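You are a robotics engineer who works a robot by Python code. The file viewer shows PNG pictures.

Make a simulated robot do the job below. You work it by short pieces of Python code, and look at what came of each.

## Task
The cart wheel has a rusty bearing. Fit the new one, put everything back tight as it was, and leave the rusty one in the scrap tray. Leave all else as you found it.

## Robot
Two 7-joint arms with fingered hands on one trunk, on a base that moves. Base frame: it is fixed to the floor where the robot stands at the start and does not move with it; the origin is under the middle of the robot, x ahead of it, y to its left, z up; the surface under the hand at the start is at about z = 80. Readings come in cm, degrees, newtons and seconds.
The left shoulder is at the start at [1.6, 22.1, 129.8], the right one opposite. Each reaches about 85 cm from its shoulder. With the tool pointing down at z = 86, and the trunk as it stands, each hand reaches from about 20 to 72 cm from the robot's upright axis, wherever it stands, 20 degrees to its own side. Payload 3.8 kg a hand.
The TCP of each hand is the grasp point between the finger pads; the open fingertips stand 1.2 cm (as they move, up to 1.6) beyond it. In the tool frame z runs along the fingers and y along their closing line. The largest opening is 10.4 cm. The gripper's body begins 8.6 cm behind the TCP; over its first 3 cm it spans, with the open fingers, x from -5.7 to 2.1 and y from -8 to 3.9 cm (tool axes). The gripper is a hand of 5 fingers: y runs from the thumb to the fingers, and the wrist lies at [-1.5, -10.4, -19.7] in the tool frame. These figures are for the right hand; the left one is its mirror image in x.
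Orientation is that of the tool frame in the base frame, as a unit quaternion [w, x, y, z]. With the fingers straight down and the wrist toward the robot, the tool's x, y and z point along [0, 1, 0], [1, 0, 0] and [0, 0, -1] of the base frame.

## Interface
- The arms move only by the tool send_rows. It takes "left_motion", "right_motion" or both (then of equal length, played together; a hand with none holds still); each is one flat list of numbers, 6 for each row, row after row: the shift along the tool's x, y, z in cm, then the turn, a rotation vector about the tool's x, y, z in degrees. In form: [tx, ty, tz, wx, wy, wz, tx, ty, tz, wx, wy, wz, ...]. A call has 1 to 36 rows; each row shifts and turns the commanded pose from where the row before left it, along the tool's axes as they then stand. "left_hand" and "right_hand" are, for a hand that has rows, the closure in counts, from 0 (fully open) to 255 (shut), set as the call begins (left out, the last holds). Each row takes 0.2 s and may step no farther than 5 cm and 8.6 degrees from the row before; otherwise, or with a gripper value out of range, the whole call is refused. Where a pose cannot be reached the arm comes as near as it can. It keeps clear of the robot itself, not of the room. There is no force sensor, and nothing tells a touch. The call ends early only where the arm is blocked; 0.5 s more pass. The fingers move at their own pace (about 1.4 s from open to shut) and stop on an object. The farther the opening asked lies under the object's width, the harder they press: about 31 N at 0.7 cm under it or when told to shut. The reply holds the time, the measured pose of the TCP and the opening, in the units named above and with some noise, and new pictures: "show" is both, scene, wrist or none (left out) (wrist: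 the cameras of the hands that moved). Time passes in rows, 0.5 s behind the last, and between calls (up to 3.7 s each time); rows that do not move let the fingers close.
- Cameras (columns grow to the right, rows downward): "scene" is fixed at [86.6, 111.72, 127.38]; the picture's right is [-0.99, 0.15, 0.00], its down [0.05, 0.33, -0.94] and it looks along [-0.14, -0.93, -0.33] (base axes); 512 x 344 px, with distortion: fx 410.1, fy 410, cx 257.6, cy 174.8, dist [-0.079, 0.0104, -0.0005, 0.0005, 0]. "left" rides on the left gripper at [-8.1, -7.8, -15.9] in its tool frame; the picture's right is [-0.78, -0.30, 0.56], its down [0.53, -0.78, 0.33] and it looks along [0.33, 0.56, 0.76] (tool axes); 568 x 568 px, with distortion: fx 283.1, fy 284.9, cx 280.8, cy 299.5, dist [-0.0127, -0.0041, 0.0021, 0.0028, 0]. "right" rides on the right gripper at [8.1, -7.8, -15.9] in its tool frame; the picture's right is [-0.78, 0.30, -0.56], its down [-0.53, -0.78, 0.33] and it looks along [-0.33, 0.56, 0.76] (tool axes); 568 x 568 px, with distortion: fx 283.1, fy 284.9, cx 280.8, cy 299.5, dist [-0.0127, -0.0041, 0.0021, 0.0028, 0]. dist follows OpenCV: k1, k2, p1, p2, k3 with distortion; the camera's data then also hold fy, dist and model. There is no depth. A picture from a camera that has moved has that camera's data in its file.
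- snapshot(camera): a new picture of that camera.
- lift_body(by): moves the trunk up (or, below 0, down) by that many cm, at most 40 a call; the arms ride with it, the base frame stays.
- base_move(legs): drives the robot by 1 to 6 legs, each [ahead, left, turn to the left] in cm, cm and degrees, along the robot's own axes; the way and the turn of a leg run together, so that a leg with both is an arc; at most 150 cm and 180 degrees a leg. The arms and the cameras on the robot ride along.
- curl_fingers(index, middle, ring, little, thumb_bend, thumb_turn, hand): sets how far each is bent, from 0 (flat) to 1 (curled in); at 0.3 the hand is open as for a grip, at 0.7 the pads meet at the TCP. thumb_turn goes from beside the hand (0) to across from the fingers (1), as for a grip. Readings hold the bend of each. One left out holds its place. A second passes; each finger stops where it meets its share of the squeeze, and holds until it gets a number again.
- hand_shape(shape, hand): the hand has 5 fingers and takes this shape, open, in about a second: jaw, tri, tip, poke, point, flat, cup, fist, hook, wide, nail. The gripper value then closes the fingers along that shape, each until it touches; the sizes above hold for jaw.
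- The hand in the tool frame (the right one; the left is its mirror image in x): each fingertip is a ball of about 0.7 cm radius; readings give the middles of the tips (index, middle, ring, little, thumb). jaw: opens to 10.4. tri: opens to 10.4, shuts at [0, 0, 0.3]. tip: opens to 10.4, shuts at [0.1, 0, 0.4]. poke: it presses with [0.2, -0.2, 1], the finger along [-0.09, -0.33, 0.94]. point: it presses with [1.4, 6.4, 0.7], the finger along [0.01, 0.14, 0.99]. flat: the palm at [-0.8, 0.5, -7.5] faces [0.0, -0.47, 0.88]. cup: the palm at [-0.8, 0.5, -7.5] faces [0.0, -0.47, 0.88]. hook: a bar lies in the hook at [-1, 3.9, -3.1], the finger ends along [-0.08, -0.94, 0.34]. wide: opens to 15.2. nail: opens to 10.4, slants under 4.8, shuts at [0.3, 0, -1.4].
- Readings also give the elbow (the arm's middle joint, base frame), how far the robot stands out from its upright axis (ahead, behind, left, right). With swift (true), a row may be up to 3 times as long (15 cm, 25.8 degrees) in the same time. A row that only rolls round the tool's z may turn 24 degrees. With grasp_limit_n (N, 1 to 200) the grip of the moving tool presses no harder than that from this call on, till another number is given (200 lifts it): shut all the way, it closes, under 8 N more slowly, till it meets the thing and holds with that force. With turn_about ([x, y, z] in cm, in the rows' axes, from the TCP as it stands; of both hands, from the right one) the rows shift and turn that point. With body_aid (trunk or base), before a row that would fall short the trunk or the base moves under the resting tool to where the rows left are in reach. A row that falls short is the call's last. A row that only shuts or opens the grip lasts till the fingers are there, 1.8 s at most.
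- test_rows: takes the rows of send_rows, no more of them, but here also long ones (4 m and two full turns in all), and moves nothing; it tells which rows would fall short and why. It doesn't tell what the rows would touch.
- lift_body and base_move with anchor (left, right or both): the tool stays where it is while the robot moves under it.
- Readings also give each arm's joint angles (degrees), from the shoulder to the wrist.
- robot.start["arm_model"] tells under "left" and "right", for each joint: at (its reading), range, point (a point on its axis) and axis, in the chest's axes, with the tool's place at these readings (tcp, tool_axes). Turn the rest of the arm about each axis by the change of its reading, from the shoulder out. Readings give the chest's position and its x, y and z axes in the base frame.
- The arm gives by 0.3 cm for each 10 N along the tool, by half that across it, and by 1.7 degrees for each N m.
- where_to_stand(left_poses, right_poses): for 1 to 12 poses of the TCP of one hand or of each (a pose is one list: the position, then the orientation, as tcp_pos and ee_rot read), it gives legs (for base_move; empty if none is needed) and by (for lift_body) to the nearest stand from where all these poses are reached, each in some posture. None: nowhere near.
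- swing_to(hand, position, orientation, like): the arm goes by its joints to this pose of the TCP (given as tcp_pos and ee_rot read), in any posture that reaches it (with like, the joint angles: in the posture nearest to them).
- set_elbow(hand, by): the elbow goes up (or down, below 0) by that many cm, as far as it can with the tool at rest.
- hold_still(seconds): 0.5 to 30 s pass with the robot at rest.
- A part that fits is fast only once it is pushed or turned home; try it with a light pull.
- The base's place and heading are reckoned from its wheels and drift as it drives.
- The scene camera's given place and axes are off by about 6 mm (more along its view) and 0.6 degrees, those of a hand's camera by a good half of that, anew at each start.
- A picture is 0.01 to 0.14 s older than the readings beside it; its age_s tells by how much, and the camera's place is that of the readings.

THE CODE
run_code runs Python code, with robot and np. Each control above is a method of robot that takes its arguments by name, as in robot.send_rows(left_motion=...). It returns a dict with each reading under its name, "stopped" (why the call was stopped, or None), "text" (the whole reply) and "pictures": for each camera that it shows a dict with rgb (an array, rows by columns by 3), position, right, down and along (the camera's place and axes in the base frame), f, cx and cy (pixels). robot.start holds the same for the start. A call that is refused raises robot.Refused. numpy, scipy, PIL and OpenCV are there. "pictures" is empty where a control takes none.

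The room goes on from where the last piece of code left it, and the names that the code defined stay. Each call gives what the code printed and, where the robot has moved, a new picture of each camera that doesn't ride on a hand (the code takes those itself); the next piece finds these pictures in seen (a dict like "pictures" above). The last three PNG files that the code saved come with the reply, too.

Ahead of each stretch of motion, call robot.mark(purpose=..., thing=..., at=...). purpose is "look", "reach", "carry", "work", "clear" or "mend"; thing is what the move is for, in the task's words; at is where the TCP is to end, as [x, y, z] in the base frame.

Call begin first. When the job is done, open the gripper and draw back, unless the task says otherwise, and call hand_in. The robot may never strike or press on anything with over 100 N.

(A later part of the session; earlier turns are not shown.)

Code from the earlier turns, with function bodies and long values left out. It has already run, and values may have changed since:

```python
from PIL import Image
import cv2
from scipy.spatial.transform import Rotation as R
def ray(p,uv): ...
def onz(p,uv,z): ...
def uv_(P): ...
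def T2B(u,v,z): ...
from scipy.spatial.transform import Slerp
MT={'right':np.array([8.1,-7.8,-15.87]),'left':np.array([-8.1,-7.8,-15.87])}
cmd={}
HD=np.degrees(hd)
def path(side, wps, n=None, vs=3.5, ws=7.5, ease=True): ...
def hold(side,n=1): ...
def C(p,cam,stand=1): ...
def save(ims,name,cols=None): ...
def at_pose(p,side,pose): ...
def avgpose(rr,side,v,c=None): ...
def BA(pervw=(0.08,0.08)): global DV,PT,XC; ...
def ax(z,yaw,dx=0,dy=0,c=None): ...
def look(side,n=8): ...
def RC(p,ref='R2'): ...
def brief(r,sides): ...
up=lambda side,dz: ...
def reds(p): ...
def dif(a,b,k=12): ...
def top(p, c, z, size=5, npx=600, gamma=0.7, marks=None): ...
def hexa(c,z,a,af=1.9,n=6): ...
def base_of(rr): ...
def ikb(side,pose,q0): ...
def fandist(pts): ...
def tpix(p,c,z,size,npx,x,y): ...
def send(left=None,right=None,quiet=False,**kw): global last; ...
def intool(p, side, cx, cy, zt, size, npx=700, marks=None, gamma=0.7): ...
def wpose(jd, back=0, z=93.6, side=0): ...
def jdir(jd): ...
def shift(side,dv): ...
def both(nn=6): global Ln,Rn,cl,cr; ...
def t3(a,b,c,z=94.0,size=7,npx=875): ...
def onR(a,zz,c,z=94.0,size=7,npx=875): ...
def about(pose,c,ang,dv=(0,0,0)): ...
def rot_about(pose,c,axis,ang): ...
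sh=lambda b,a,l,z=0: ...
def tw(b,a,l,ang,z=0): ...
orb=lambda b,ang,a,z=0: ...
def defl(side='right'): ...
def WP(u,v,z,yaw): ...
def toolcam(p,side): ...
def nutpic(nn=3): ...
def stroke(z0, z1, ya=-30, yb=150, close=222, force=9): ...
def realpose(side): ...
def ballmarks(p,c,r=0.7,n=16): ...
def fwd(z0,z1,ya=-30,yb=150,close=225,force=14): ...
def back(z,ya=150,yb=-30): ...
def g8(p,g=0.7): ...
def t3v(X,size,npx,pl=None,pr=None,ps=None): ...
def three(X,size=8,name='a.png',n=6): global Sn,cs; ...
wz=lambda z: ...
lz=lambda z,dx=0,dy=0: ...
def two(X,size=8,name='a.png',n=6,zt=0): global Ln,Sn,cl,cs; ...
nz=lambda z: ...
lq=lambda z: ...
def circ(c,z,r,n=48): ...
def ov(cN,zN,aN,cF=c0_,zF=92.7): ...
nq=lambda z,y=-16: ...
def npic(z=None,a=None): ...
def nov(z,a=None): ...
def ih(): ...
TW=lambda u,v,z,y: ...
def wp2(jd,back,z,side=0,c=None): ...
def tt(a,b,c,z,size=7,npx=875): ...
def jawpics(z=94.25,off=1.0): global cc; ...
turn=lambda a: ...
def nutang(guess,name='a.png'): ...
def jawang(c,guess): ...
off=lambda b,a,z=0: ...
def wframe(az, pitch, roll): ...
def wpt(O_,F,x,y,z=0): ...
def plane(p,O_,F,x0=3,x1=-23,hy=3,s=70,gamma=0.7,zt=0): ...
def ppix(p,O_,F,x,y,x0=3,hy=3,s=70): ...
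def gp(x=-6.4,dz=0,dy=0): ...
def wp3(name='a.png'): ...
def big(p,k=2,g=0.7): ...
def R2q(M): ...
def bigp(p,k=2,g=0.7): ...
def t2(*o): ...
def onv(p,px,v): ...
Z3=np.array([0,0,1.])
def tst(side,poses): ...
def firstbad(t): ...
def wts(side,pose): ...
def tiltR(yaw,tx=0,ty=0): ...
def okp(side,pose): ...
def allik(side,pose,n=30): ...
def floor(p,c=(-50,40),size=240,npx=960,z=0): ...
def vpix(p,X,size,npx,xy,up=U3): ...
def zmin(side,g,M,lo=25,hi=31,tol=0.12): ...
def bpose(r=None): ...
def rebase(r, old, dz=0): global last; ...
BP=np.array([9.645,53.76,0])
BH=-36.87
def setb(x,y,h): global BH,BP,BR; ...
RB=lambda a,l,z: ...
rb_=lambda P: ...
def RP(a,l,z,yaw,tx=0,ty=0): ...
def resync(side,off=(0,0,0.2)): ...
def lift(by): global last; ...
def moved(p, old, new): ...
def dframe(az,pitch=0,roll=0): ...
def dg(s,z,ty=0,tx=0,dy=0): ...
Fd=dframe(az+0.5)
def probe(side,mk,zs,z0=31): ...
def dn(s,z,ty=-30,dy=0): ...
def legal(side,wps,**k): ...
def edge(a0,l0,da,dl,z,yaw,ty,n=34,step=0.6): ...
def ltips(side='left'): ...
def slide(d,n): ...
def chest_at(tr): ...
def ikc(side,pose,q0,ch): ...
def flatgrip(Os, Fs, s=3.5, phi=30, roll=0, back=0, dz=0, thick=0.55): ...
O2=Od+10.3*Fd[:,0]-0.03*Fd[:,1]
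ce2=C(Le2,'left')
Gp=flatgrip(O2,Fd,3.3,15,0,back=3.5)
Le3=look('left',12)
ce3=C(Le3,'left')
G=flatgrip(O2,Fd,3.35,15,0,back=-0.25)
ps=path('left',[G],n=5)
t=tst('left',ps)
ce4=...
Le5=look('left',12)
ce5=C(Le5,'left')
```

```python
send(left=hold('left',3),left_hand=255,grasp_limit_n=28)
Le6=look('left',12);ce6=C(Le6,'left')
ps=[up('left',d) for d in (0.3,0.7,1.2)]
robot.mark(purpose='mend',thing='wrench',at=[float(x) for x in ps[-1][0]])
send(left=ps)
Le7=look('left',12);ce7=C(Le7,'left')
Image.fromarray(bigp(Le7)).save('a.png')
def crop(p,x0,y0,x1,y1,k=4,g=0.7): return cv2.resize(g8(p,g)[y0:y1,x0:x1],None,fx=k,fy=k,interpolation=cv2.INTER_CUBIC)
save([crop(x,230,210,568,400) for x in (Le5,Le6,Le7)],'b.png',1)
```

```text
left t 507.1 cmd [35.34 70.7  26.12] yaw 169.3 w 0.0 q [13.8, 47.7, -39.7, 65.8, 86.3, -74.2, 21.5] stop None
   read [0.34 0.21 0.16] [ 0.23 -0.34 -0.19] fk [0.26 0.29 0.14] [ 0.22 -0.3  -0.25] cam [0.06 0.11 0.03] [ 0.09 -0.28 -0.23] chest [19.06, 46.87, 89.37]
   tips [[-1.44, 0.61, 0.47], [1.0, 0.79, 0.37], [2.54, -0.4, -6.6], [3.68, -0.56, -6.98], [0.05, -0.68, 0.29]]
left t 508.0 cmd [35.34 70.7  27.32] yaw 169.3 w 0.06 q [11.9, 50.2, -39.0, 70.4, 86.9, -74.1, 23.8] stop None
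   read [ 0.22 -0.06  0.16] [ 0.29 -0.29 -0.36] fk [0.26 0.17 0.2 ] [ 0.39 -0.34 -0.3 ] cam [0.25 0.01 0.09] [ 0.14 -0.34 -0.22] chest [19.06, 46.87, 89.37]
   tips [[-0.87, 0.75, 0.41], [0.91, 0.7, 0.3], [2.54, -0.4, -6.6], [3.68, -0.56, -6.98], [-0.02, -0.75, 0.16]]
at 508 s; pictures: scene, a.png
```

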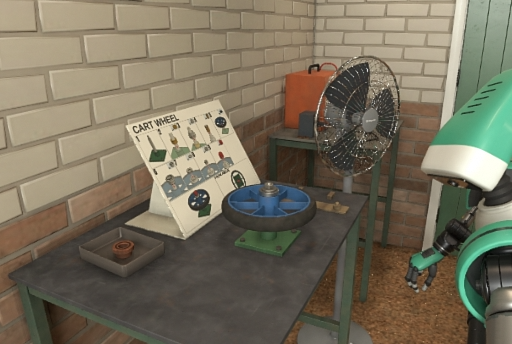

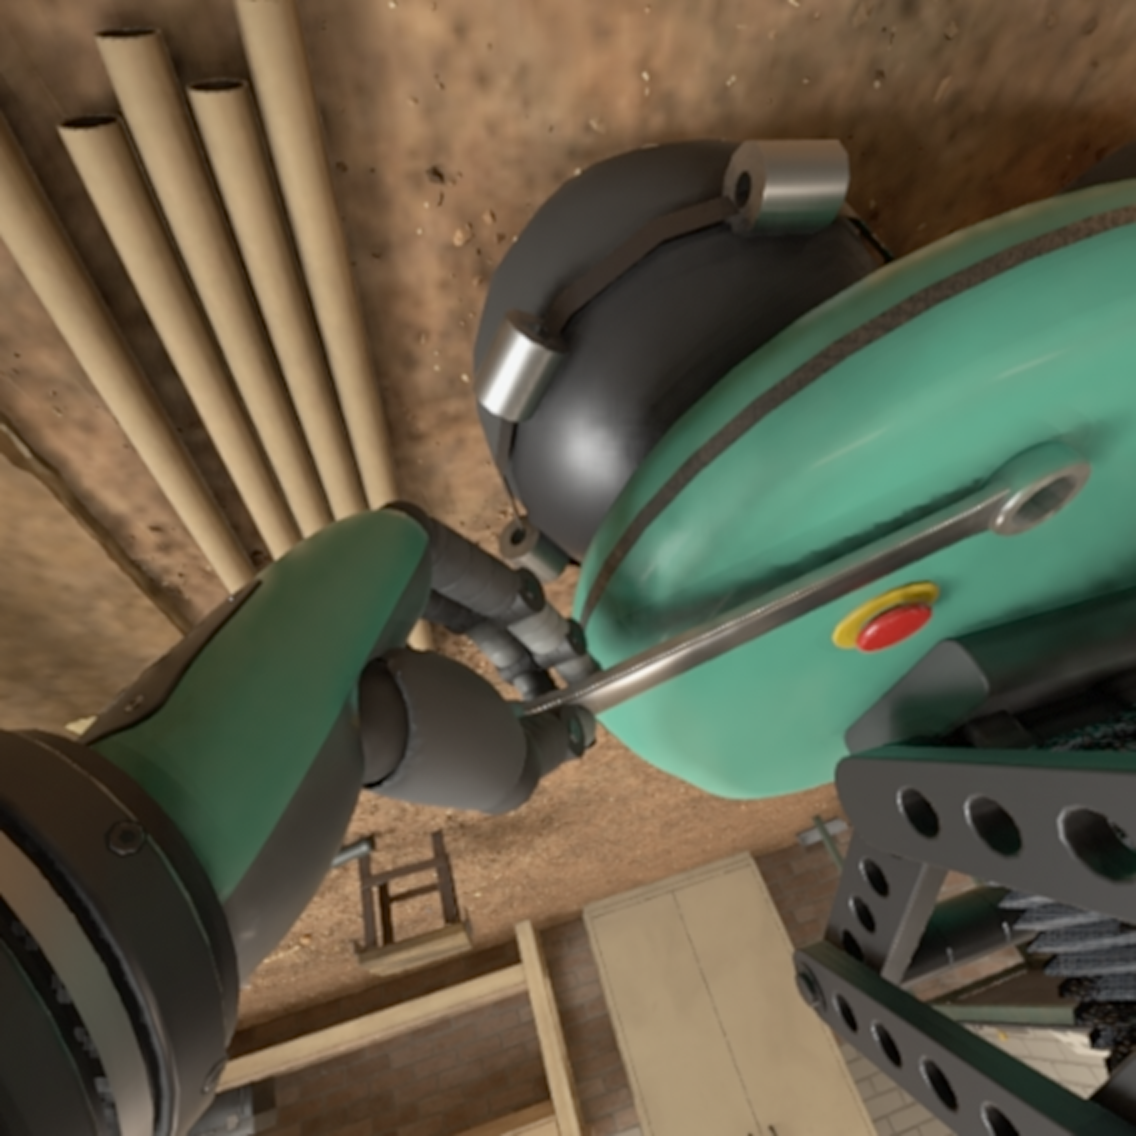

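View /workdir/runs/start0/b.png

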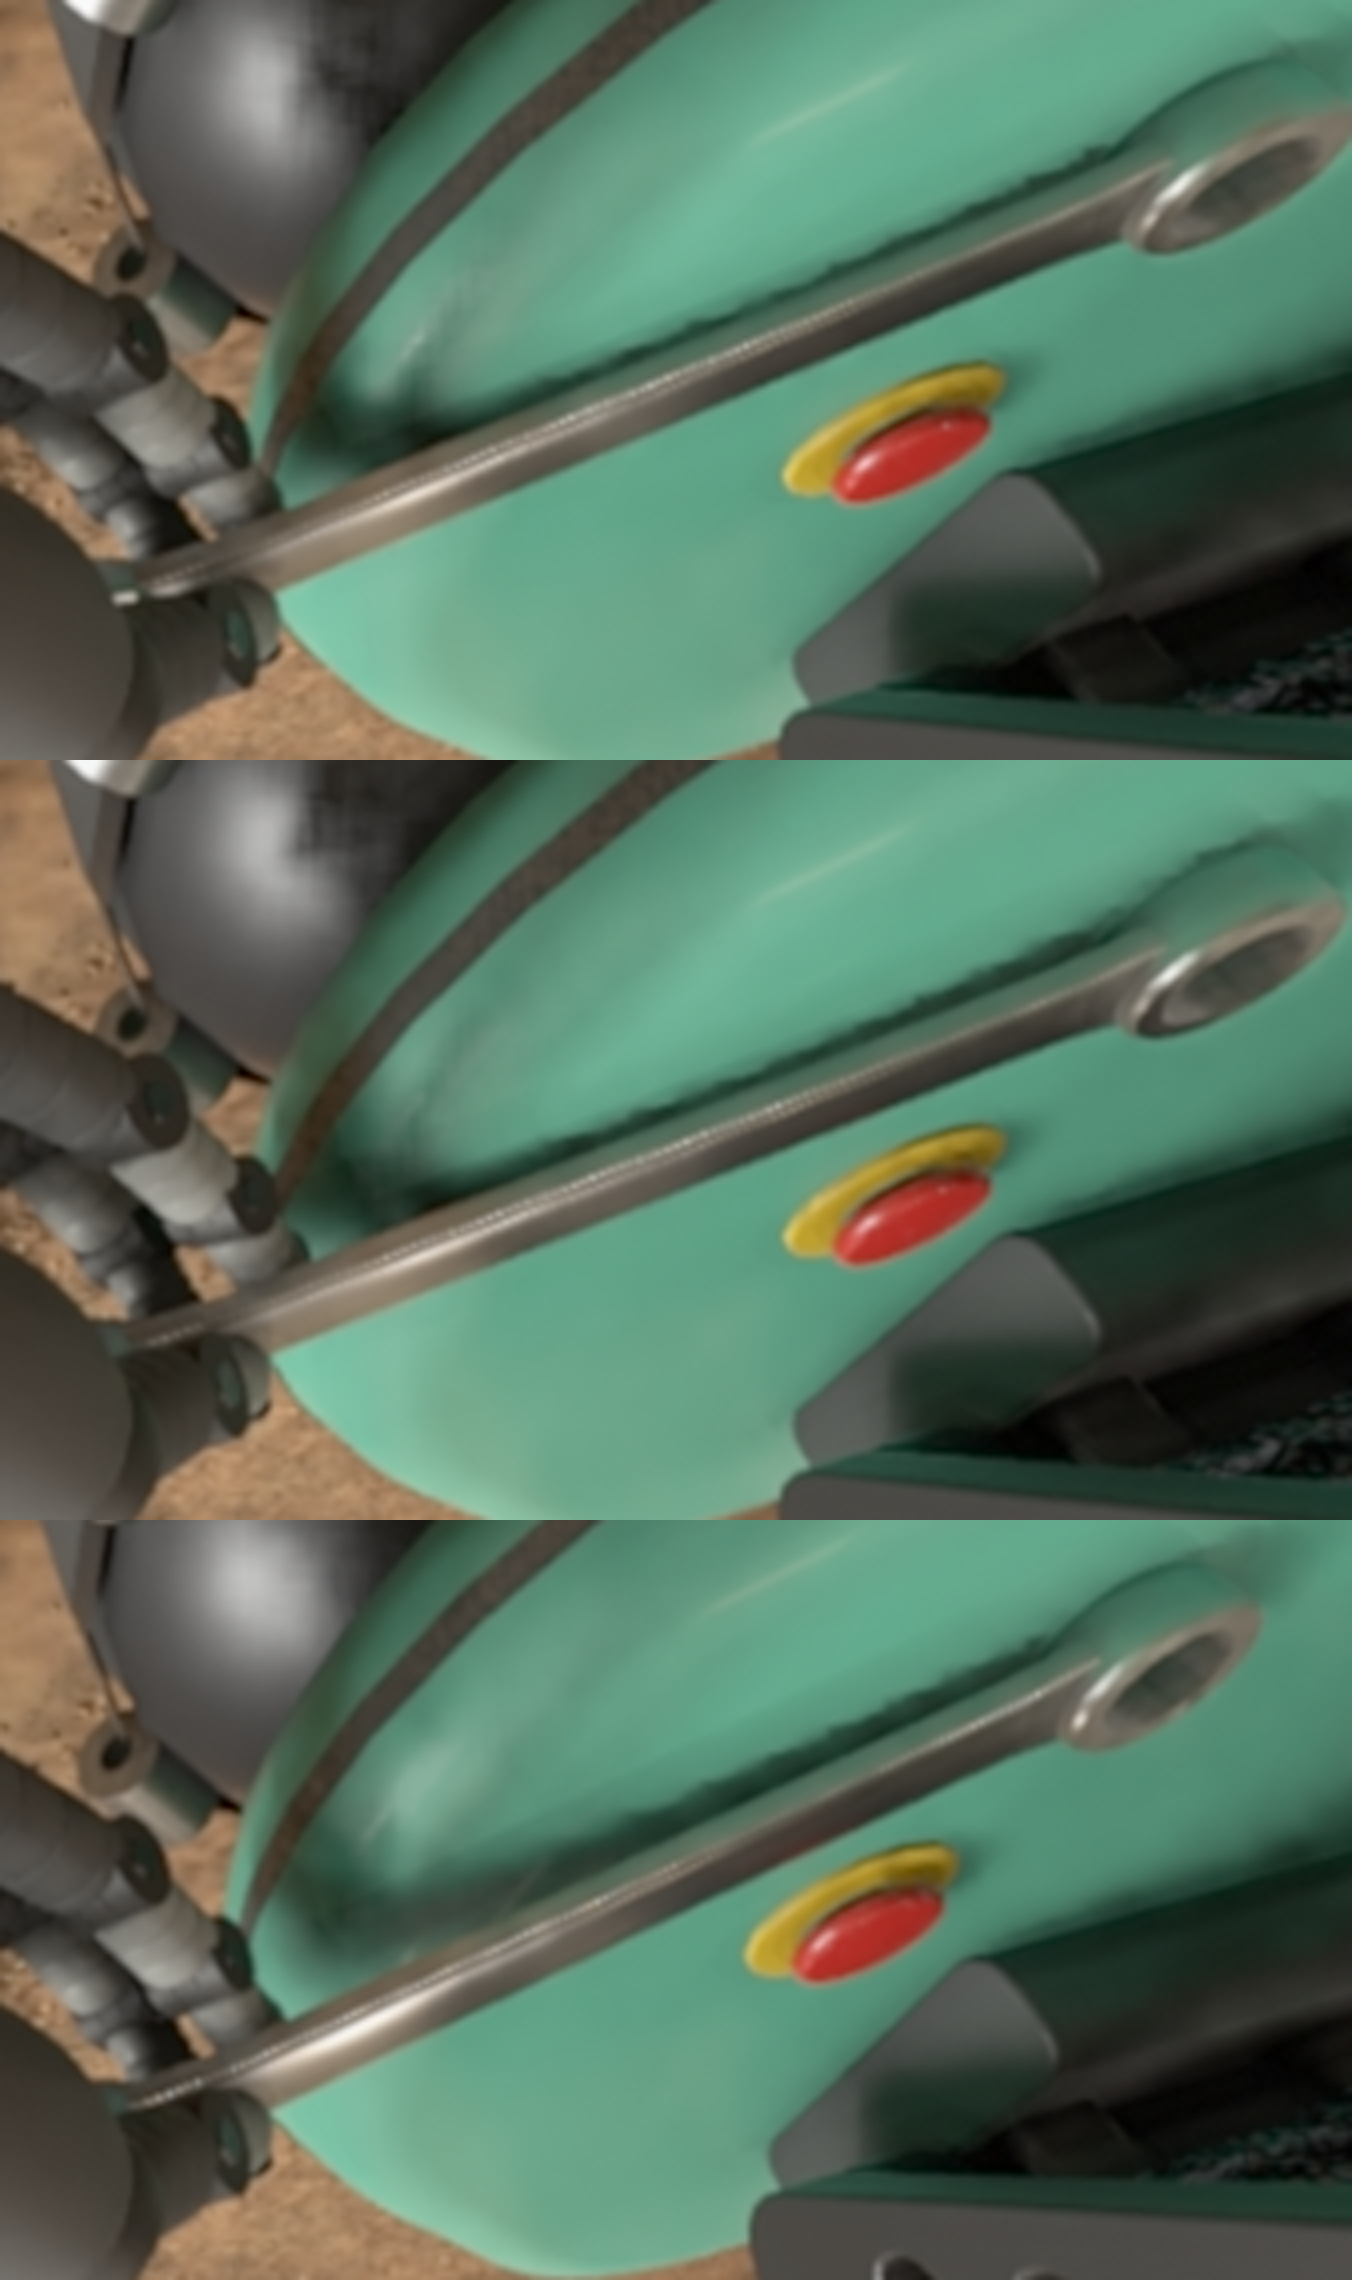

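```python
for i in range(3):
    last=robot.hold_still(seconds=0.5);print(last['time_s'],last['left_fingertips'],last['left_bend'],last['left_grip_width'])
Le8=look('left',12);ce8=C(Le8,'left')
save([crop(x,230,210,568,400) for x in (Le7,Le8)],'c.png',1)
def ringpos(c,px,Pg,L):
    # the point on the ray through px that lies L from Pg (far solution / near solution)
    d=ray(c,px);d=d/np.linalg.norm(d);o=c['position']-Pg;b=o@d;q=b*b-(o@o-L*L);return [(Fd.T@(c['position']+d*(-b+s*np.sqrt(q))-O2)).round(2) for s in (1,-1)]
for c,px,dz in ((ce5,(1243,182),0),(ce6,(1236,967-760),0),(ce7,(1165,1678-1520),1.2)):
    uv=(230+px[0]/4-0.38,210+px[1]/4-0.38)
    print((Fd.T@(onz(c,uv,27.2)-O2)).round(2),ringpos(c,uv,O2-3.3*Fd[:,0]+[0,0,dz],16.55)[0])
```

```text
508.5 [[-0.87, 0.75, 0.41], [0.91, 0.7, 0.3], [2.54, -0.4, -6.6], [3.68, -0.56, -6.98], [-0.02, -0.75, 0.16]] [0.69, 0.7, 1.0, 1.0, 0.7, 1.0] 0.06
509.0 [[-0.87, 0.75, 0.41], [0.91, 0.7, 0.3], [2.54, -0.4, -6.6], [3.68, -0.56, -6.98], [-0.02, -0.75, 0.16]] [0.69, 0.7, 1.0, 1.0, 0.7, 1.0] 0.07
509.5 [[-0.87, 0.75, 0.41], [0.91, 0.7, 0.3], [2.54, -0.4, -6.6], [3.68, -0.56, -6.98], [-0.02, -0.75, 0.16]] [0.69, 0.7, 1.0, 1.0, 0.7, 1.0] 0.1
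[-1.979e+01 -1.000e-02 -8.000e-01] [-19.83  -0.07  -0.78]
[-19.93  -0.69  -0.8 ] [-19.82  -0.53  -0.86]
[-19.86  -0.65  -0.8 ] [-19.83  -0.62  -0.82]
at 510 s; pictures: scene, c.png
```

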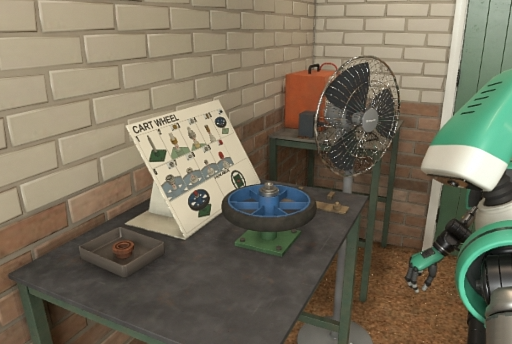

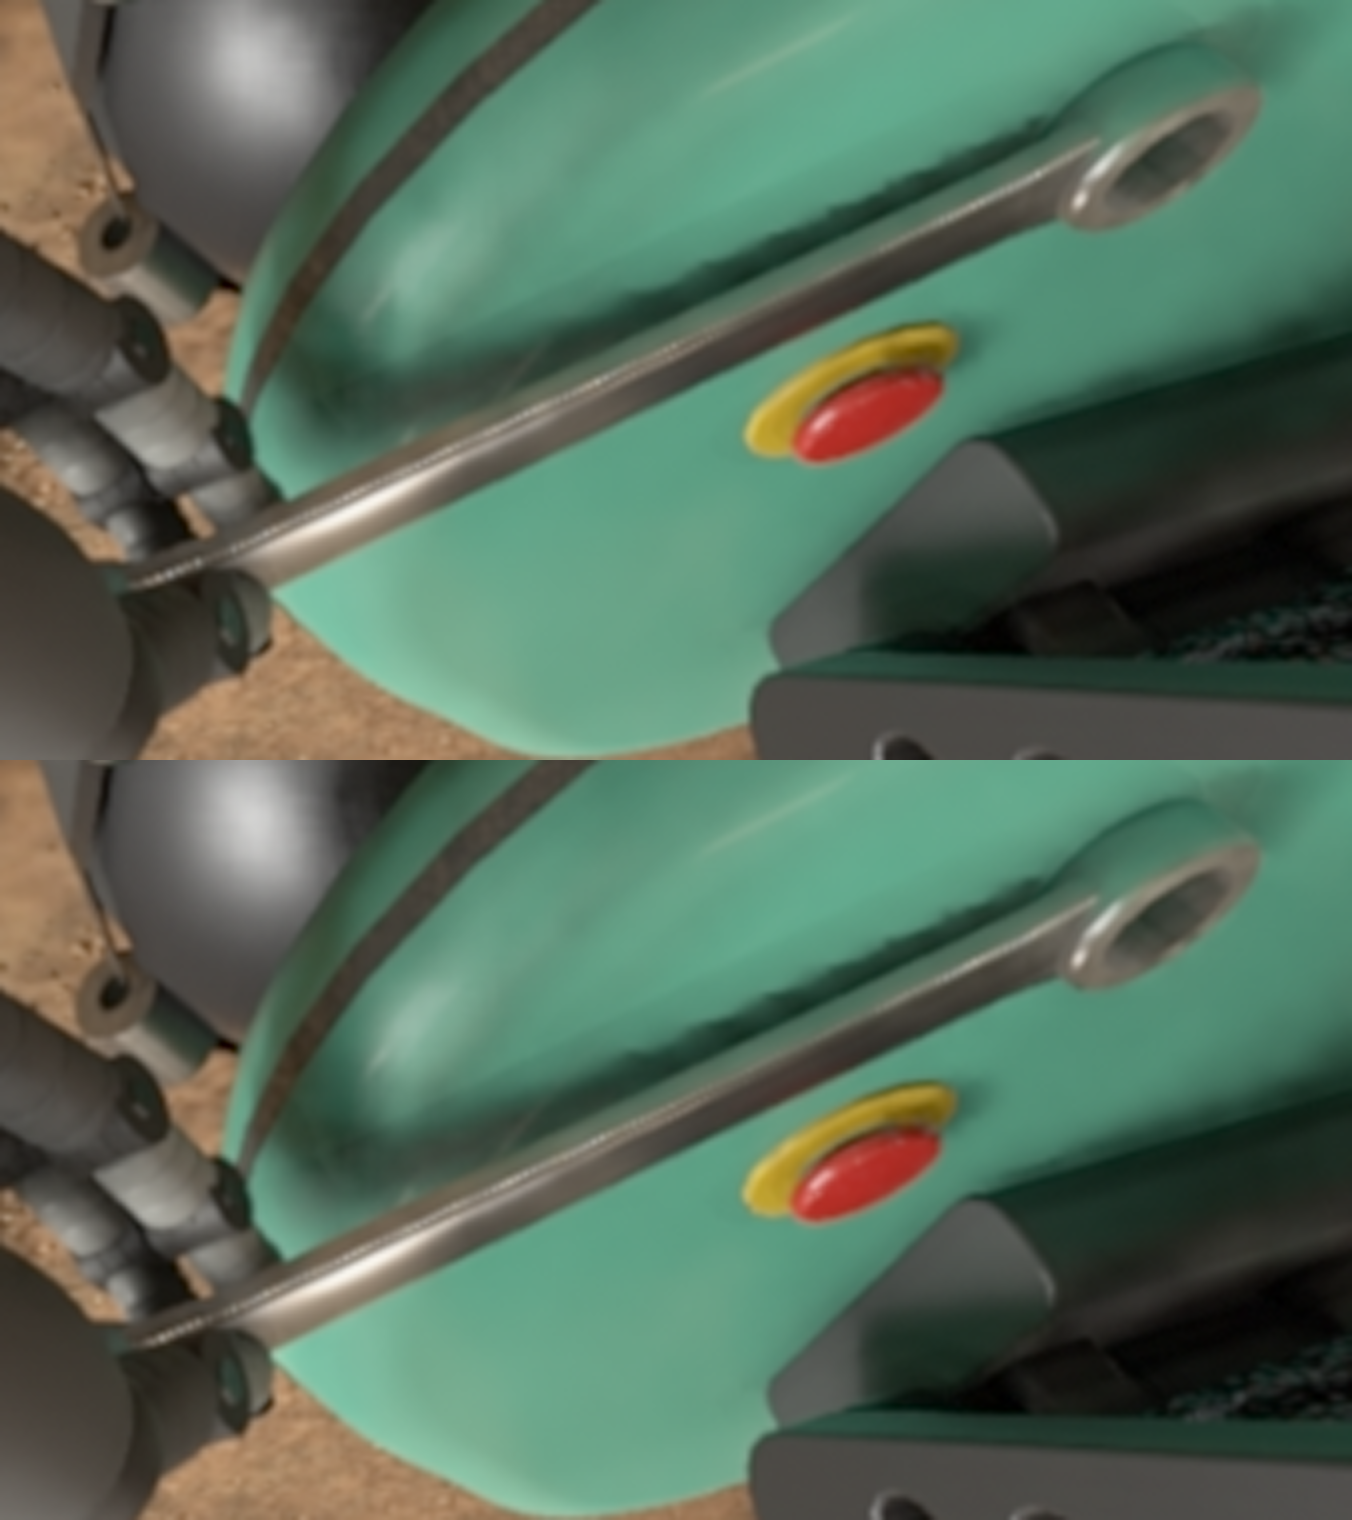

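```python
Pg=np.array([0,0,0.35])
P0g=cmd['left'][0]+cmd['left'][1]@Pg-[0,0,1.2];M0=cmd['left'][1]
rad=P0g-BP;rad[2]=0;rad/=np.linalg.norm(rad)
def hang(dz,th,out=0,gam=0):
    M=R.from_rotvec(Fd[:,1]*np.radians(th)).as_matrix()@M0
    M=M@R.from_euler('y',gam,degrees=True).as_matrix()
    return (P0g+[0,0,dz]+out*rad-M@Pg,M)
wt=M0.T@-Fd[:,0];print('ring dir in tool',wt.round(2),'after 90:',(hang(0,90)[1]@wt).round(2),'then gam-40',(hang(0,90,0,-40)[1]@wt@BR).round(2),(hang(0,90,0,-40)[1][:,2]@BR).round(2))
dzs=np.array([2,3.5,5,6.5,8,9.5,11,12.3,13.5,14.6,15.6,16.6,17.6,18.6,19.6,20.6])
ths=np.array([1,5,10,15,21,27,34,41,48,55,62,69,75,81,86,90])
pl=[hang(d,t,0.12*d) for d,t in zip(dzs,ths)]
print(np.round(np.degrees(np.arcsin(np.clip(dzs/16.5,0,1)))-ths))
print(tst('left',pl))
q=np.array(last['left_joint angles'])
for p_ in pl:
    q,pts,e=ikc('left',p_,q,base_of(last))
    cam=rb_(p_[0]+p_[1]@MT['left'])
    print(q.round(0),round(e,2),'wrist',rb_(pts[5]).round(0),'cam',cam.round(0),round(float(np.hypot(*cam[:2])),1))
```

```text
ring dir in tool [-0.97 -0.    0.26] after 90: [-0. -0. -1.] then gam-40 [ 0.6   0.24 -0.77] [-0.53 -0.21 -0.82]
[ 6.  7.  8.  8.  8.  8.  8.  7.  7.  7.  9. 21. 15.  9.  4.  0.]
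every row is in reach
[ 11.  51. -39.  72.  87. -74.  25.] 0.0 wrist [26. 42. 39.] cam [28. 32. 36.] 42.6
[  9.  55. -39.  79.  86. -74.  33.] 0.0 wrist [26. 41. 41.] cam [28. 32. 37.] 42.5
[  8.  59. -39.  85.  84. -74.  41.] 0.0 wrist [26. 41. 43.] cam [29. 31. 38.] 42.4
[  7.  62. -39.  91.  83. -74.  49.] 0.0 wrist [27. 40. 44.] cam [29. 31. 39.] 42.3
[  6.  65. -39.  96.  81. -76.  58.] 0.0 wrist [27. 39. 46.] cam [29. 30. 40.] 42.2
[  6.  68. -39. 101.  79. -78.  66.] 0.0 wrist [28. 38. 48.] cam [29. 30. 41.] 42.1
[  6.  70. -39. 105.  77. -82.  75.] 0.0 wrist [28. 37. 49.] cam [30. 30. 42.] 42.0
[  7.  70. -40. 108.  75. -87.  84.] 0.0 wrist [29. 35. 51.] cam [30. 29. 42.] 42.0
[  9.  70. -40. 110.  73. -92.  91.] 0.0 wrist [30. 34. 52.] cam [30. 29. 42.] 42.0
[ 10.  70. -41. 112.  72. -98.  99.] 0.0 wrist [30. 33. 52.] cam [30. 29. 42.] 42.0
[  12.   68.  -41.  113.   72. -104.  106.] 0.0 wrist [31. 32. 52.] cam [30. 29. 42.] 42.0
[  14.   67.  -42.  113.   71. -110.  113.] 0.0 wrist [31. 31. 53.] cam [30. 29. 42.] 42.2
[  18.   67.  -47.  114.   73. -113.  119.] 0.0 wrist [32. 30. 53.] cam [30. 29. 42.] 42.3
[  31.   69.  -61.  114.   78. -113.  127.] 0.0 wrist [32. 29. 53.] cam [30. 30. 42.] 42.5
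[  43.   70.  -74.  114.   83. -113.  132.] 0.0 wrist [32. 29. 53.] cam [30. 30. 43.] 42.7
[  52.   71.  -84.  114.   87. -113.  137.] 0.0 wrist [32. 28. 53.] cam [30. 30. 43.] 42.9
at 510 s; pictures: scene
```

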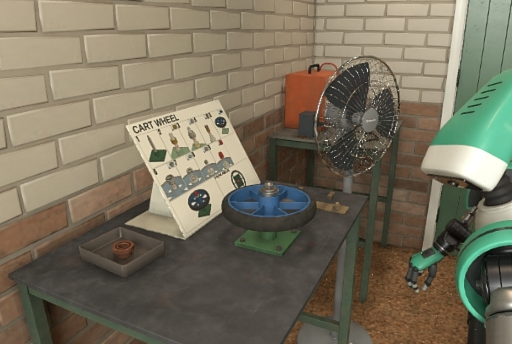

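```python
robot.mark(purpose='mend',thing='wrench',at=[float(x) for x in pl[7][0]])
send(left=pl[:8])
Le9=look('left',12);ce9=C(Le9,'left')
Image.fromarray(bigp(Le9)).save('a.png')
save([crop(x,230,210,568,400) for x in (Le8,Le9)],'b.png',1)
```

```text
left t 511.5 cmd [36.56 71.5  38.48] yaw 108.9 w 0.13 q [7.0, 71.2, -39.1, 108.8, 74.8, -86.6, 84.1] stop None
   read [0.11 0.04 0.21] [ 0.14 -0.53 -0.28] fk [0.15 0.12 0.28] [ 0.09 -0.5  -0.27] cam [ 0.11 -0.13  0.18] [-0.05 -0.53 -0.15] chest [19.06, 46.87, 89.37]
   tips [[-0.87, 0.75, 0.41], [0.91, 0.7, 0.3], [2.54, -0.4, -6.6], [3.68, -0.56, -6.98], [0.03, -0.7, 0.32]]
at 512 s; pictures: scene, a.png, b.png
```

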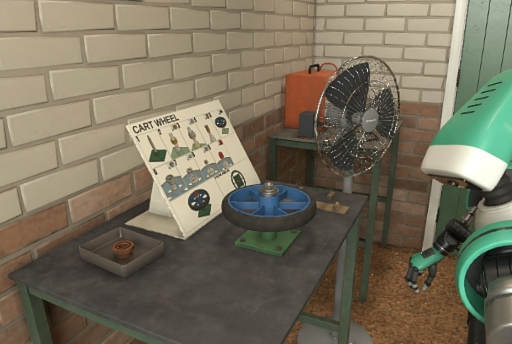

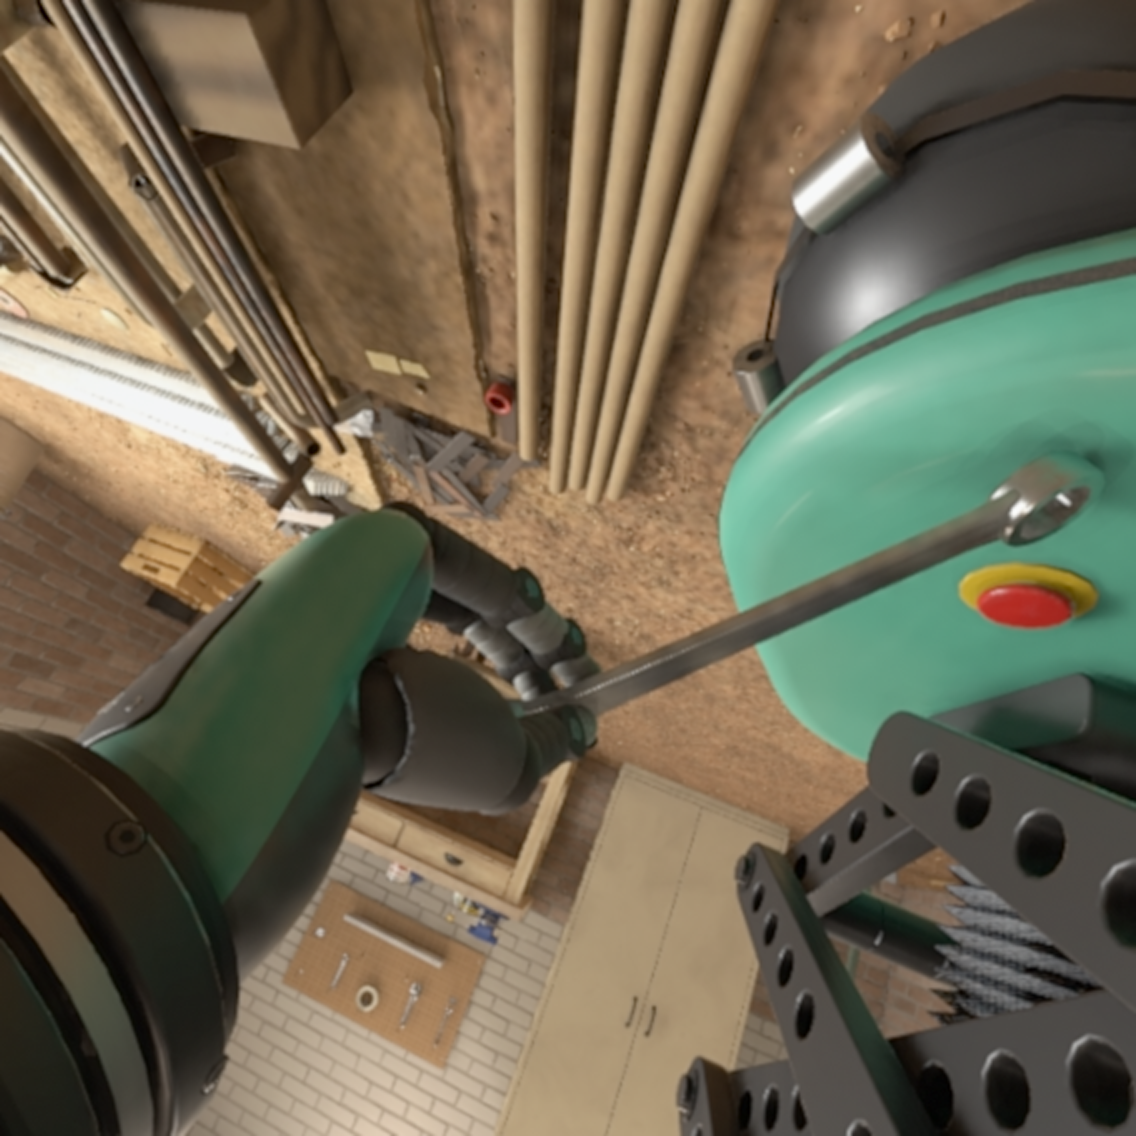

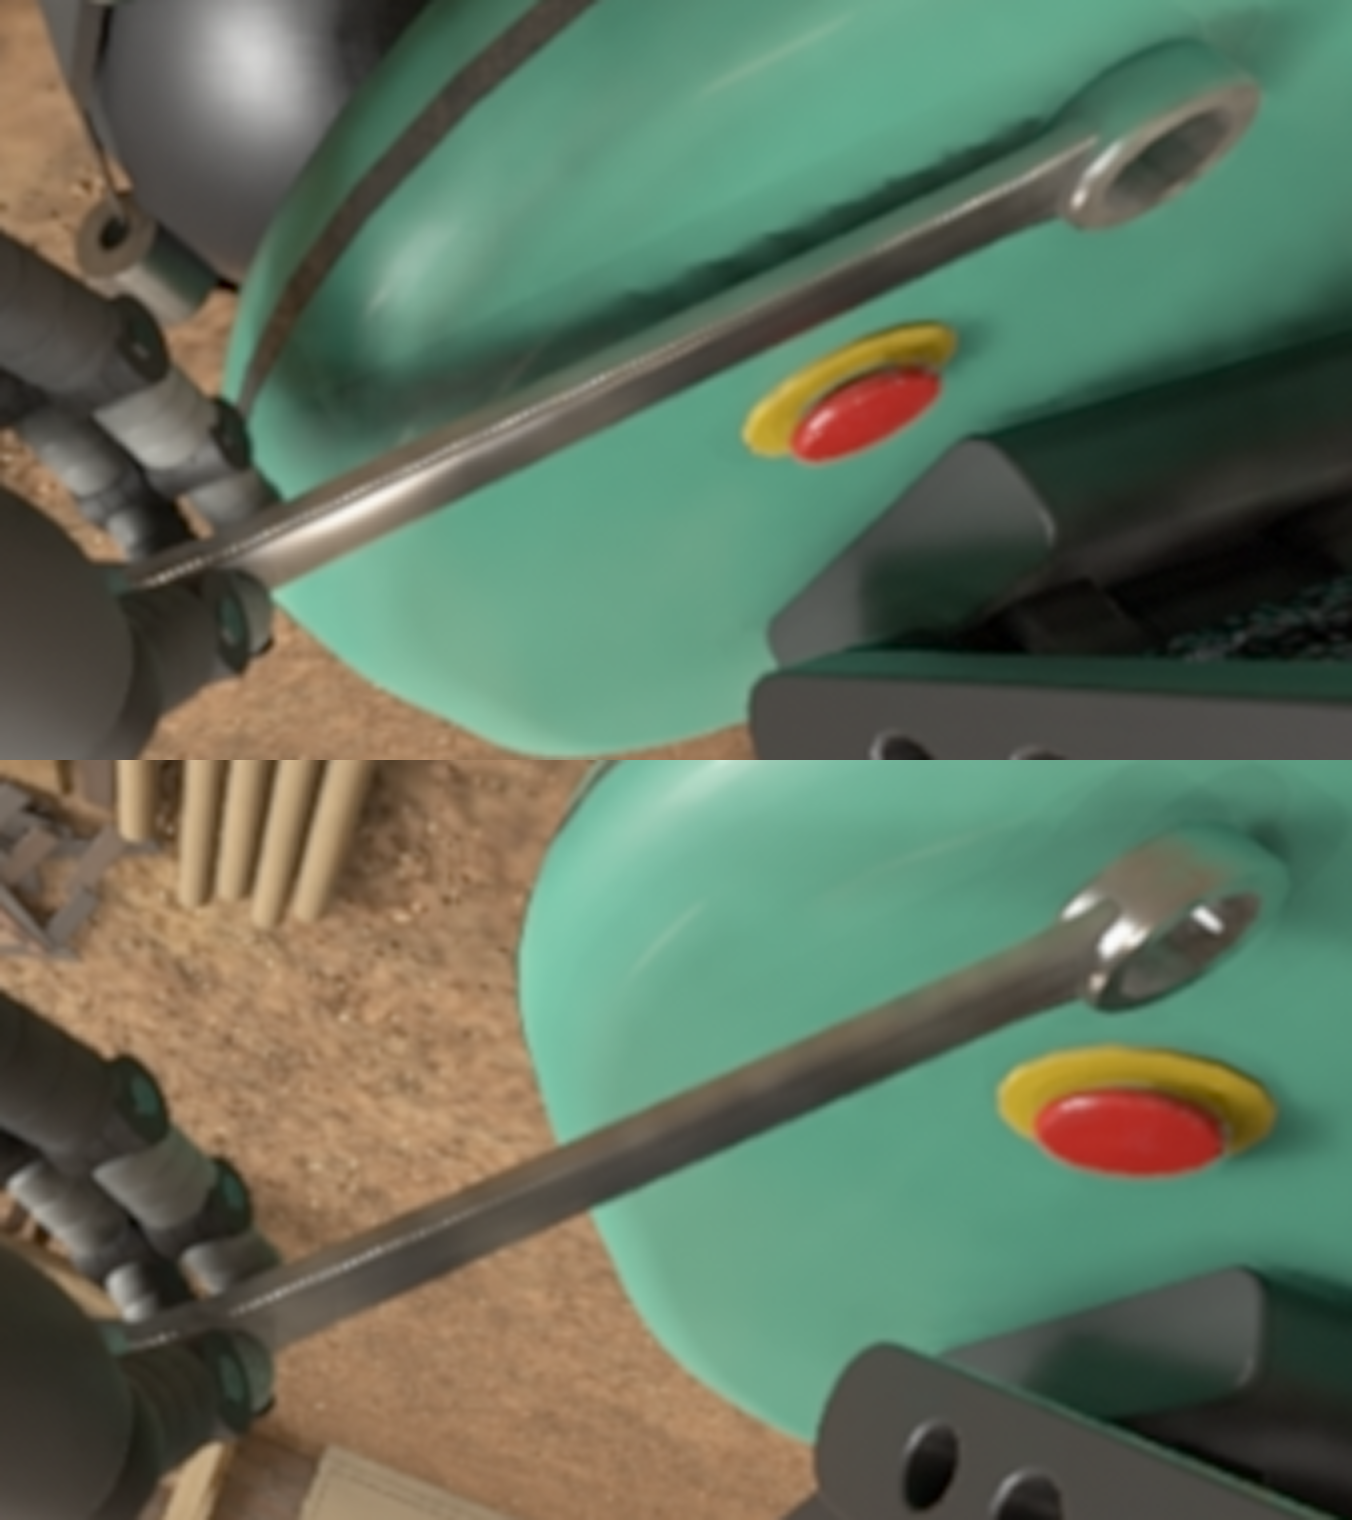

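```python
def attL(az,dip,H=None):
    H=BH if H is None else H
    a=np.radians(az+H);zh=np.array([np.cos(a),np.sin(a),0]);d=np.radians(dip)
    z=zh*np.cos(d)-Z3*np.sin(d);x=Z3*np.cos(d)+zh*np.sin(d);return np.column_stack([x,np.cross(z,x),z])
def show(side,ps,ch=None,every=3,extra=None):
    q=np.array(last[side+'_joint angles']);ch=ch or base_of(last)
    for i,p_ in enumerate(ps):
        q,pts,e=ikc(side,p_,q,ch)
        if i%every==0 or i==len(ps)-1: print(i,q.round(0),round(e,2),'wrist',rb_(pts[5]).round(0),'elbow',rb_(pts[3]).round(0),extra(p_) if extra else '')
wt2=np.array([-0.965,0.07,0.255])
ringof=lambda p_:rb_(p_[0]+p_[1]@(Pg+16.5*wt2)).round(1)
wps=[hang(17,62,2.2),(RB(14,33,49),attL(-140,25)),(RB(24,32,54),attL(-85,38)),(RB(37,28,62),attL(-20,40))]
ps=path('left',wps,vs=2.2,ws=6.5);print(len(ps),tst('left',ps))
show('left',ps,extra=lambda p_:(ringof(p_),(p_[1].T@-Z3).round(2)))
```

```text
29 left hand would fall short: row 27, 28, 29 (row 27: joint 5, 7 at its end (1 is at the shoulder); short by 0.7 cm and 3.0 degrees; another posture of the arm reaches the last pose; with body_aid the robot looks for a place from which the rows are in reach)
0 [  8.  71. -39. 109.  74. -89.  87.] 0.0 wrist [29. 35. 51.] elbow [13. 49. 76.] (array([14.7, 20. , 26.9]), array([-0.67,  0.72,  0.18]))
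3 [  11.   71.  -40.  115.   74. -104.  107.] 0.0 wrist [31. 32. 54.] elbow [14. 49. 76.] (array([13.4, 24.7, 28.1]), array([-0.85,  0.47,  0.23]))
6 [  10.   78.  -36.  118.   85. -106.  125.] 0.0 wrist [32. 34. 57.] elbow [15. 50. 79.] (array([14.6, 30.4, 30.3]), array([-0.92,  0.21,  0.33]))
9 [   9.   86.  -33.  118.   97. -103.  140.] 0.0 wrist [34. 37. 59.] elbow [16. 51. 83.] (array([15.5, 36. , 33. ]), array([-0.9 , -0.01,  0.43]))
12 [ 11. 100. -38. 116. 117. -89. 140.] 0.0 wrist [34. 43. 62.] elbow [18. 51. 89.] (array([17.7, 37.7, 35.1]), array([-0.86, -0.03,  0.5 ]))
15 [ 16. 108. -45. 116. 135. -78. 141.] 0.0 wrist [34. 46. 65.] elbow [19. 51. 94.] (array([20.5, 38.1, 37. ]), array([-0.82, -0.02,  0.57]))
18 [ 23. 115. -53. 119. 152. -70. 142.] 0.0 wrist [33. 48. 68.] elbow [18. 50. 97.] (array([22.7, 37.8, 39.2]), array([-0.79, -0.  ,  0.62]))
21 [ 40. 118. -67. 122. 162. -65. 149.] 0.0 wrist [31. 49. 70.] elbow [14. 49. 99.] (array([24.4, 35.9, 41.4]), array([-0.78, -0.  ,  0.63]))
24 [ 69. 122. -87. 130. 162. -57. 166.] 0.0 wrist [29. 47. 73.] elbow [ 7. 49. 98.] (array([26.8, 33.1, 43.9]), array([-0.77, -0.  ,  0.63]))
27 [  87.  130. -103.  140.  162.  -42.  170.] 2.48 wrist [25. 43. 74.] elbow [ 1. 47. 96.] (array([29.7, 29.8, 46.5]), array([-0.77, -0.  ,  0.64]))
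28 [  89.  131. -105.  142.  162.  -39.  170.] 2.96 wrist [25. 42. 74.] elbow [ 0. 46. 95.] (array([30.3, 29.2, 46.9]), array([-0.77, -0.  ,  0.64]))
at 512 s; pictures: scene
```

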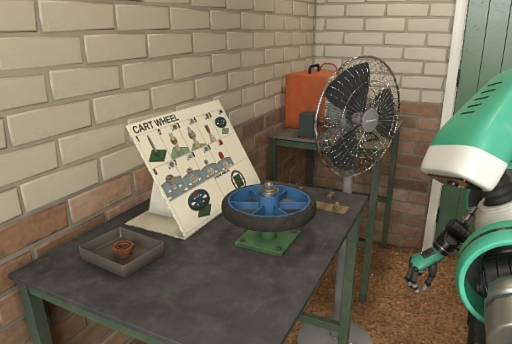

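```python
def chest_at(tr):
    pit=np.radians(max(1.4,min(11.6+(tr-18.9)*1.007,11.6+(tr-18.9)*1.007)) if tr<31.9 else 24.7+(tr-31.9)*1.31)
    zz=np.interp(tr,[0,8.8,18.9,31.9,36.3],[129.55,120.8,110.27,95.1,89.35]);aa=np.interp(tr,[0,8.8,18.9,31.9,36.3],[-2.1,-2.1,2.8,9.05,11.65])
    return RB(aa,0,zz),BR@R.from_euler('y',pit).as_matrix()
for az_,dip,P_ in ((-85,35,(28,32,58)),(-70,35,(32,30,60)),(-70,45,(32,30,60))):
    wps=[hang(17,62,2.2),(RB(14,33,49),attL(-140,25)),(RB(*P_),attL(az_,dip))]
    ps=path('left',wps,vs=2.2,ws=6.5);print(az_,dip,len(ps),tst('left',ps)[:100])
    q=np.array(last['left_joint angles'])
    for p_ in ps: q,pts,e=ikc('left',p_,q,base_of(last))
    print('  low',q.round(0),round(e,2))
    for tr in (30,24,18,12,6,0):
        q,pts,e=ikc('left',(ps[-1][0]+[0,0,36.3-tr],ps[-1][1]),q,chest_at(tr))
    print('  up ',q.round(0),round(e,2),rb_(pts[3]).round(0))
    for az2 in (-70,-60,-50,-40):
        for d2 in (30,45):
            q2,pts,e=ikc('left',(RB(41,28,107),attL(az2,d2)),q,chest_at(0));print('     ',az2,d2,q2.round(0),round(e,2),rb_(pts[3]).round(0))
```

```text
-85 35 19 every row is in reach
  low [ 24. 115. -46. 116. 152. -80. 144.] 0.0
  up  [  22.   74.  -45.   86.  128. -102.  167.] 0.0 [  7.  50. 121.]
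      -70 30 [ 103.   69. -126.   80.  162.  -92.  170.] 1.0 [ 15.  48. 130.]
      -70 45 [ 118.   60. -145.   80.  162.  -90.  170.] 3.34 [ 17.  47. 135.]
      -60 30 [ 106.   76. -128.   87.  162.  -83.  170.] 2.56 [ 11.  50. 130.]
      -60 45 [ 119.   67. -145.   85.  162.  -83.  170.] 5.41 [ 14.  48. 133.]
      -50 30 [ 111.   84. -133.   96.  162.  -72.  170.] 3.87 [  8.  51. 129.]
      -50 45 [ 120.   75. -145.   90.  162.  -76.  170.] 7.27 [ 11.  50. 132.]
      -40 30 [  81.   92. -104.  104.  162.  -61.  170.] 4.9 [  4.  51. 128.]
      -40 45 [-11.  99. -15. 105. 162. -59. 170.] 8.51 [  6.  51. 133.]
-70 35 22 every row is in reach
  low [ 33. 117. -51. 119. 162. -74. 151.] 0.0
  up  [ 69.  81. -99.  90. 147. -85. 170.] 0.0 [  9.  50. 126.]
      -70 30 [ 103.   69. -126.   80.  162.  -92.  170.] 1.0 [ 15.  48. 130.]
      -70 45 [ 118.   60. -145.   80.  162.  -90.  170.] 3.34 [ 17.  47. 135.]
      -60 30 [ 106.   76. -128.   87.  162.  -83.  170.] 2.56 [ 11.  50. 130.]
      -60 45 [ 119.   67. -145.   85.  162.  -83.  170.] 5.41 [ 14.  48. 133.]
      -50 30 [ 111.   84. -133.   96.  162.  -72.  170.] 3.87 [  7.  51. 129.]
      -50 45 [ 120.   75. -145.   90.  162.  -76.  170.] 7.27 [ 11.  50. 132.]
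      -40 30 [  84.   92. -107.  104.  162.  -61.  170.] 4.9 [  4.  51. 128.]
      -40 45 [ 120.   84. -145.   97.  162.  -66.  170.] 8.86 [  7.  51. 130.]
-70 45 22 every row is in reach
  low [ 30. 122. -45. 124. 159. -69. 160.] 0.0
  up  [-54. 115.  11.  95. 162. -74. 165.] 0.0 [ 14.  48. 135.]
      -70 30 [-64. 110.  41.  86. 162. -87. 170.] 1.86 [ 14.  49. 132.]
      -70 45 [-57. 120.  31.  83. 162. -88. 170.] 3.27 [ 17.  47. 135.]
      -60 30 [-64. 103.  42.  90. 162. -80. 170.] 2.7 [ 11.  50. 131.]
      -60 45 [-52. 113.  26.  89. 162. -80. 170.] 5.27 [ 13.  49. 135.]
      -50 30 [-64.  96.  42.  96. 162. -72. 170.] 3.87 [  7.  51. 130.]
      -50 45 [-40. 106.  15.  97. 162. -70. 170.] 7.04 [ 10.  50. 134.]
      -40 30 [-64.  88.  41. 103. 162. -62. 170.] 4.92 [  4.  51. 128.]
      -40 45 [-11.  99. -15. 105. 162. -59. 170.] 8.51 [  6.  51. 133.]
at 512 s; pictures: scene
```

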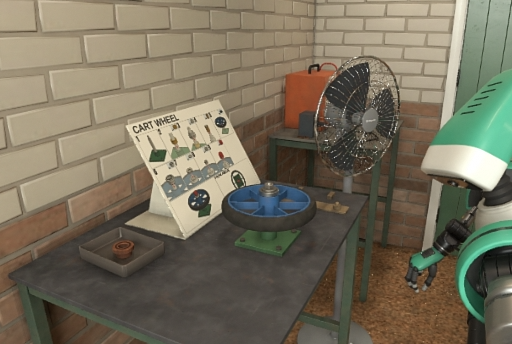

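```python
wps=[hang(17,62,2.2),(RB(14,35,49),attL(-160,28)),(RB(19,44,54),attL(150,44)),(RB(30,47,62),attL(95,48))]
psL=path('left',wps,vs=2.2,ws=6.5);print(len(psL),tst('left',psL)[:200])
show('left',psL,extra=lambda p_:(ringof(p_),(p_[1].T@-Z3).round(2)))
q=np.array(last['left_joint angles'])
for p_ in psL: q,pts,e=ikc('left',p_,q,base_of(last))
for tr in (30,24,18,12,6,0): q,pts,e=ikc('left',(psL[-1][0]+[0,0,36.3-tr+ (3.9*(36.3-tr)/36.3)],psL[-1][1]),q,chest_at(tr))
print('up',q.round(0),round(e,2),rb_(pts[3]).round(0))
# at the bench, base turned by -20 deg to the bench
def chest_stand(u,v,h,tr=0):
    c,A=chest_at(tr);c=rb_(c);A=BR.T@A;M=R.from_euler('z',h+HD,degrees=True).as_matrix();return T2B(u,v,0)+M@c,M@A
for hh,vv in ((-20,24),(-12,20)):
    ch=chest_stand(-26,vv,hh);M=R.from_euler('z',hh+HD,degrees=True).as_matrix()
    a=(T2B(-26,vv,0)+M@[30,47,102],M@BR.T@psL[-1][1]);print('start',uv_(a[0]).round(0))
    W=[a,(T2B(14,40,113),attL(40,50,HD)),(T2B(14,14,101),attL(0,55,HD)),(T2B(19,5,90),attL(0,78,HD)),(T2B(21.2,3.8,82.3),attL(0,105,HD))]
    q2=q.copy()
    for i in range(len(W)-1):
        sl=Slerp([0,1],R.from_matrix([W[i][1],W[i+1][1]]))
        for t in np.linspace(0.1,1,10): q2,pts,e=ikc('left',(W[i][0]+(W[i+1][0]-W[i][0])*t,sl(t).as_matrix()),q2,ch)
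        print('   ',q2.round(0),round(e,2),'elbow',uv_(pts[3]).round(0),'wrist',uv_(pts[5]).round(0))
psR=path('right',[RP(18,-37,36,-5)],n=len(psL));print(tst('right',psR)[:200]);show('right',psR,every=30)
```

```text
26 left hand would fall short: row 14, 15, 16, 17, 18, 19, 20, 21, 22, 23, 24, 25, 26 (row 14: joint 3, 6 at its end (1 is at the shoulder); short by 1.6 cm and 7.0 degrees; the last pose is in reach wit
0 [  8.  71. -39. 109.  74. -89.  87.] 0.0 wrist [29. 35. 51.] elbow [13. 49. 76.] (array([14.7, 19.9, 26.9]), array([-0.67,  0.72,  0.18]))
3 [  11.   71.  -40.  116.   74. -104.  107.] 0.0 wrist [31. 32. 54.] elbow [14. 49. 76.] (array([13.4, 24.7, 28.1]), array([-0.85,  0.46,  0.23]))
6 [  12.   76.  -38.  123.   75. -112.  127.] 0.0 wrist [32. 31. 58.] elbow [15. 50. 78.] (array([15.4, 32.4, 30.9]), array([-0.9 ,  0.17,  0.39]))
9 [  61.   84.  -87.  129.   75. -113.  137.] 0.0 wrist [33. 30. 61.] elbow [18. 51. 82.] (array([18.6, 38.1, 33.9]), array([-0.86,  0.02,  0.51]))
12 [ 118.   87. -145.  137.   58. -113.  129.] 0.85 wrist [30. 28. 64.] elbow [18. 51. 85.] (array([22.2, 40.1, 36.2]), array([-0.8 ,  0.03,  0.6 ]))
15 [ -11.   98.  -19.  142.   43. -112.  121.] 2.09 wrist [28. 28. 66.] elbow [19. 51. 88.] (array([25.4, 41.1, 38.6]), array([-0.74,  0.01,  0.68]))
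18 [ -21.  108.  -12.  142.   36. -107.  115.] 4.95 wrist [28. 29. 66.] elbow [24. 50. 90.] (array([27.8, 40.5, 41.3]), array([-0.71,  0.01,  0.71]))
21 [ -18.  116.  -16.  142.   26. -101.  106.] 7.77 wrist [28. 30. 66.] elbow [26. 49. 93.] (array([29.7, 39.5, 44.3]), array([-0.69,  0.01,  0.72]))
24 [ 19. 145. -73. 142. -46. -46. 140.] 9.08 wrist [20. 45. 76.] elbow [ 20.  41. 109.] (array([31.6, 38.5, 47.4]), array([-0.67,  0.  ,  0.74]))
25 [ 27. 145. -77. 142. -51. -42. 138.] 8.77 wrist [20. 46. 77.] elbow [ 17.  41. 110.] (array([31.9, 38.4, 48. ]), array([-0.67,  0.  ,  0.74]))
up [-21. 140. -27. 142.  18. -60.  99.] 0.82 [ 12.  42. 148.]
start [[ 18.  58. 102.]]
    [-64.  97.  74. 142.  63. -83.  19.] 7.58 elbow [[ -1.  69. 131.]] wrist [[  8.  37. 133.]]
    [-64. 145.  43. 132.  18. -44.  55.] 0.29 elbow [[ 11.  50. 138.]] wrist [[  4.  25. 118.]]
    [-64. 145.  36. 114.  18.  -8.  67.] 11.7 elbow [[ 11.  50. 138.]] wrist [[ 15.  26. 116.]]
    [-64. 145.  31. 109.  27.   5.  73.] 19.3 elbow [[ 11.  51. 137.]] wrist [[ 18.  29. 114.]]
start [[ 13.  60. 102.]]
    [-28.  93.  36. 142.  62. -69.   8.] 5.9 elbow [[-10.  69. 131.]] wrist [[  6.  40. 132.]]
    [-64. 145.  44. 132.  16. -38.  51.] 0.38 elbow [[  7.  51. 138.]] wrist [[  4.  25. 118.]]
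    [-64. 145.  38. 116.  21.  -6.  59.] 12.94 elbow [[  7.  51. 138.]] wrist [[ 13.  27. 116.]]
    [-64. 145.  33. 111.  13.   6.  81.] 20.79 elbow [[  7.  51. 138.]] wrist [[ 16.  30. 114.]]
every row is in reach
0 [  70.  113. -102.  142.  -13.  -12.   73.] 0.0 wrist [ 24. -37.  68.] elbow [  9. -50.  94.] 
25 [  72.   91. -145.  120.  -65.  -57.  146.] 0.0 wrist [  7. -38.  56.] elbow [ 14. -51.  85.]
at 512 s; pictures: scene
```

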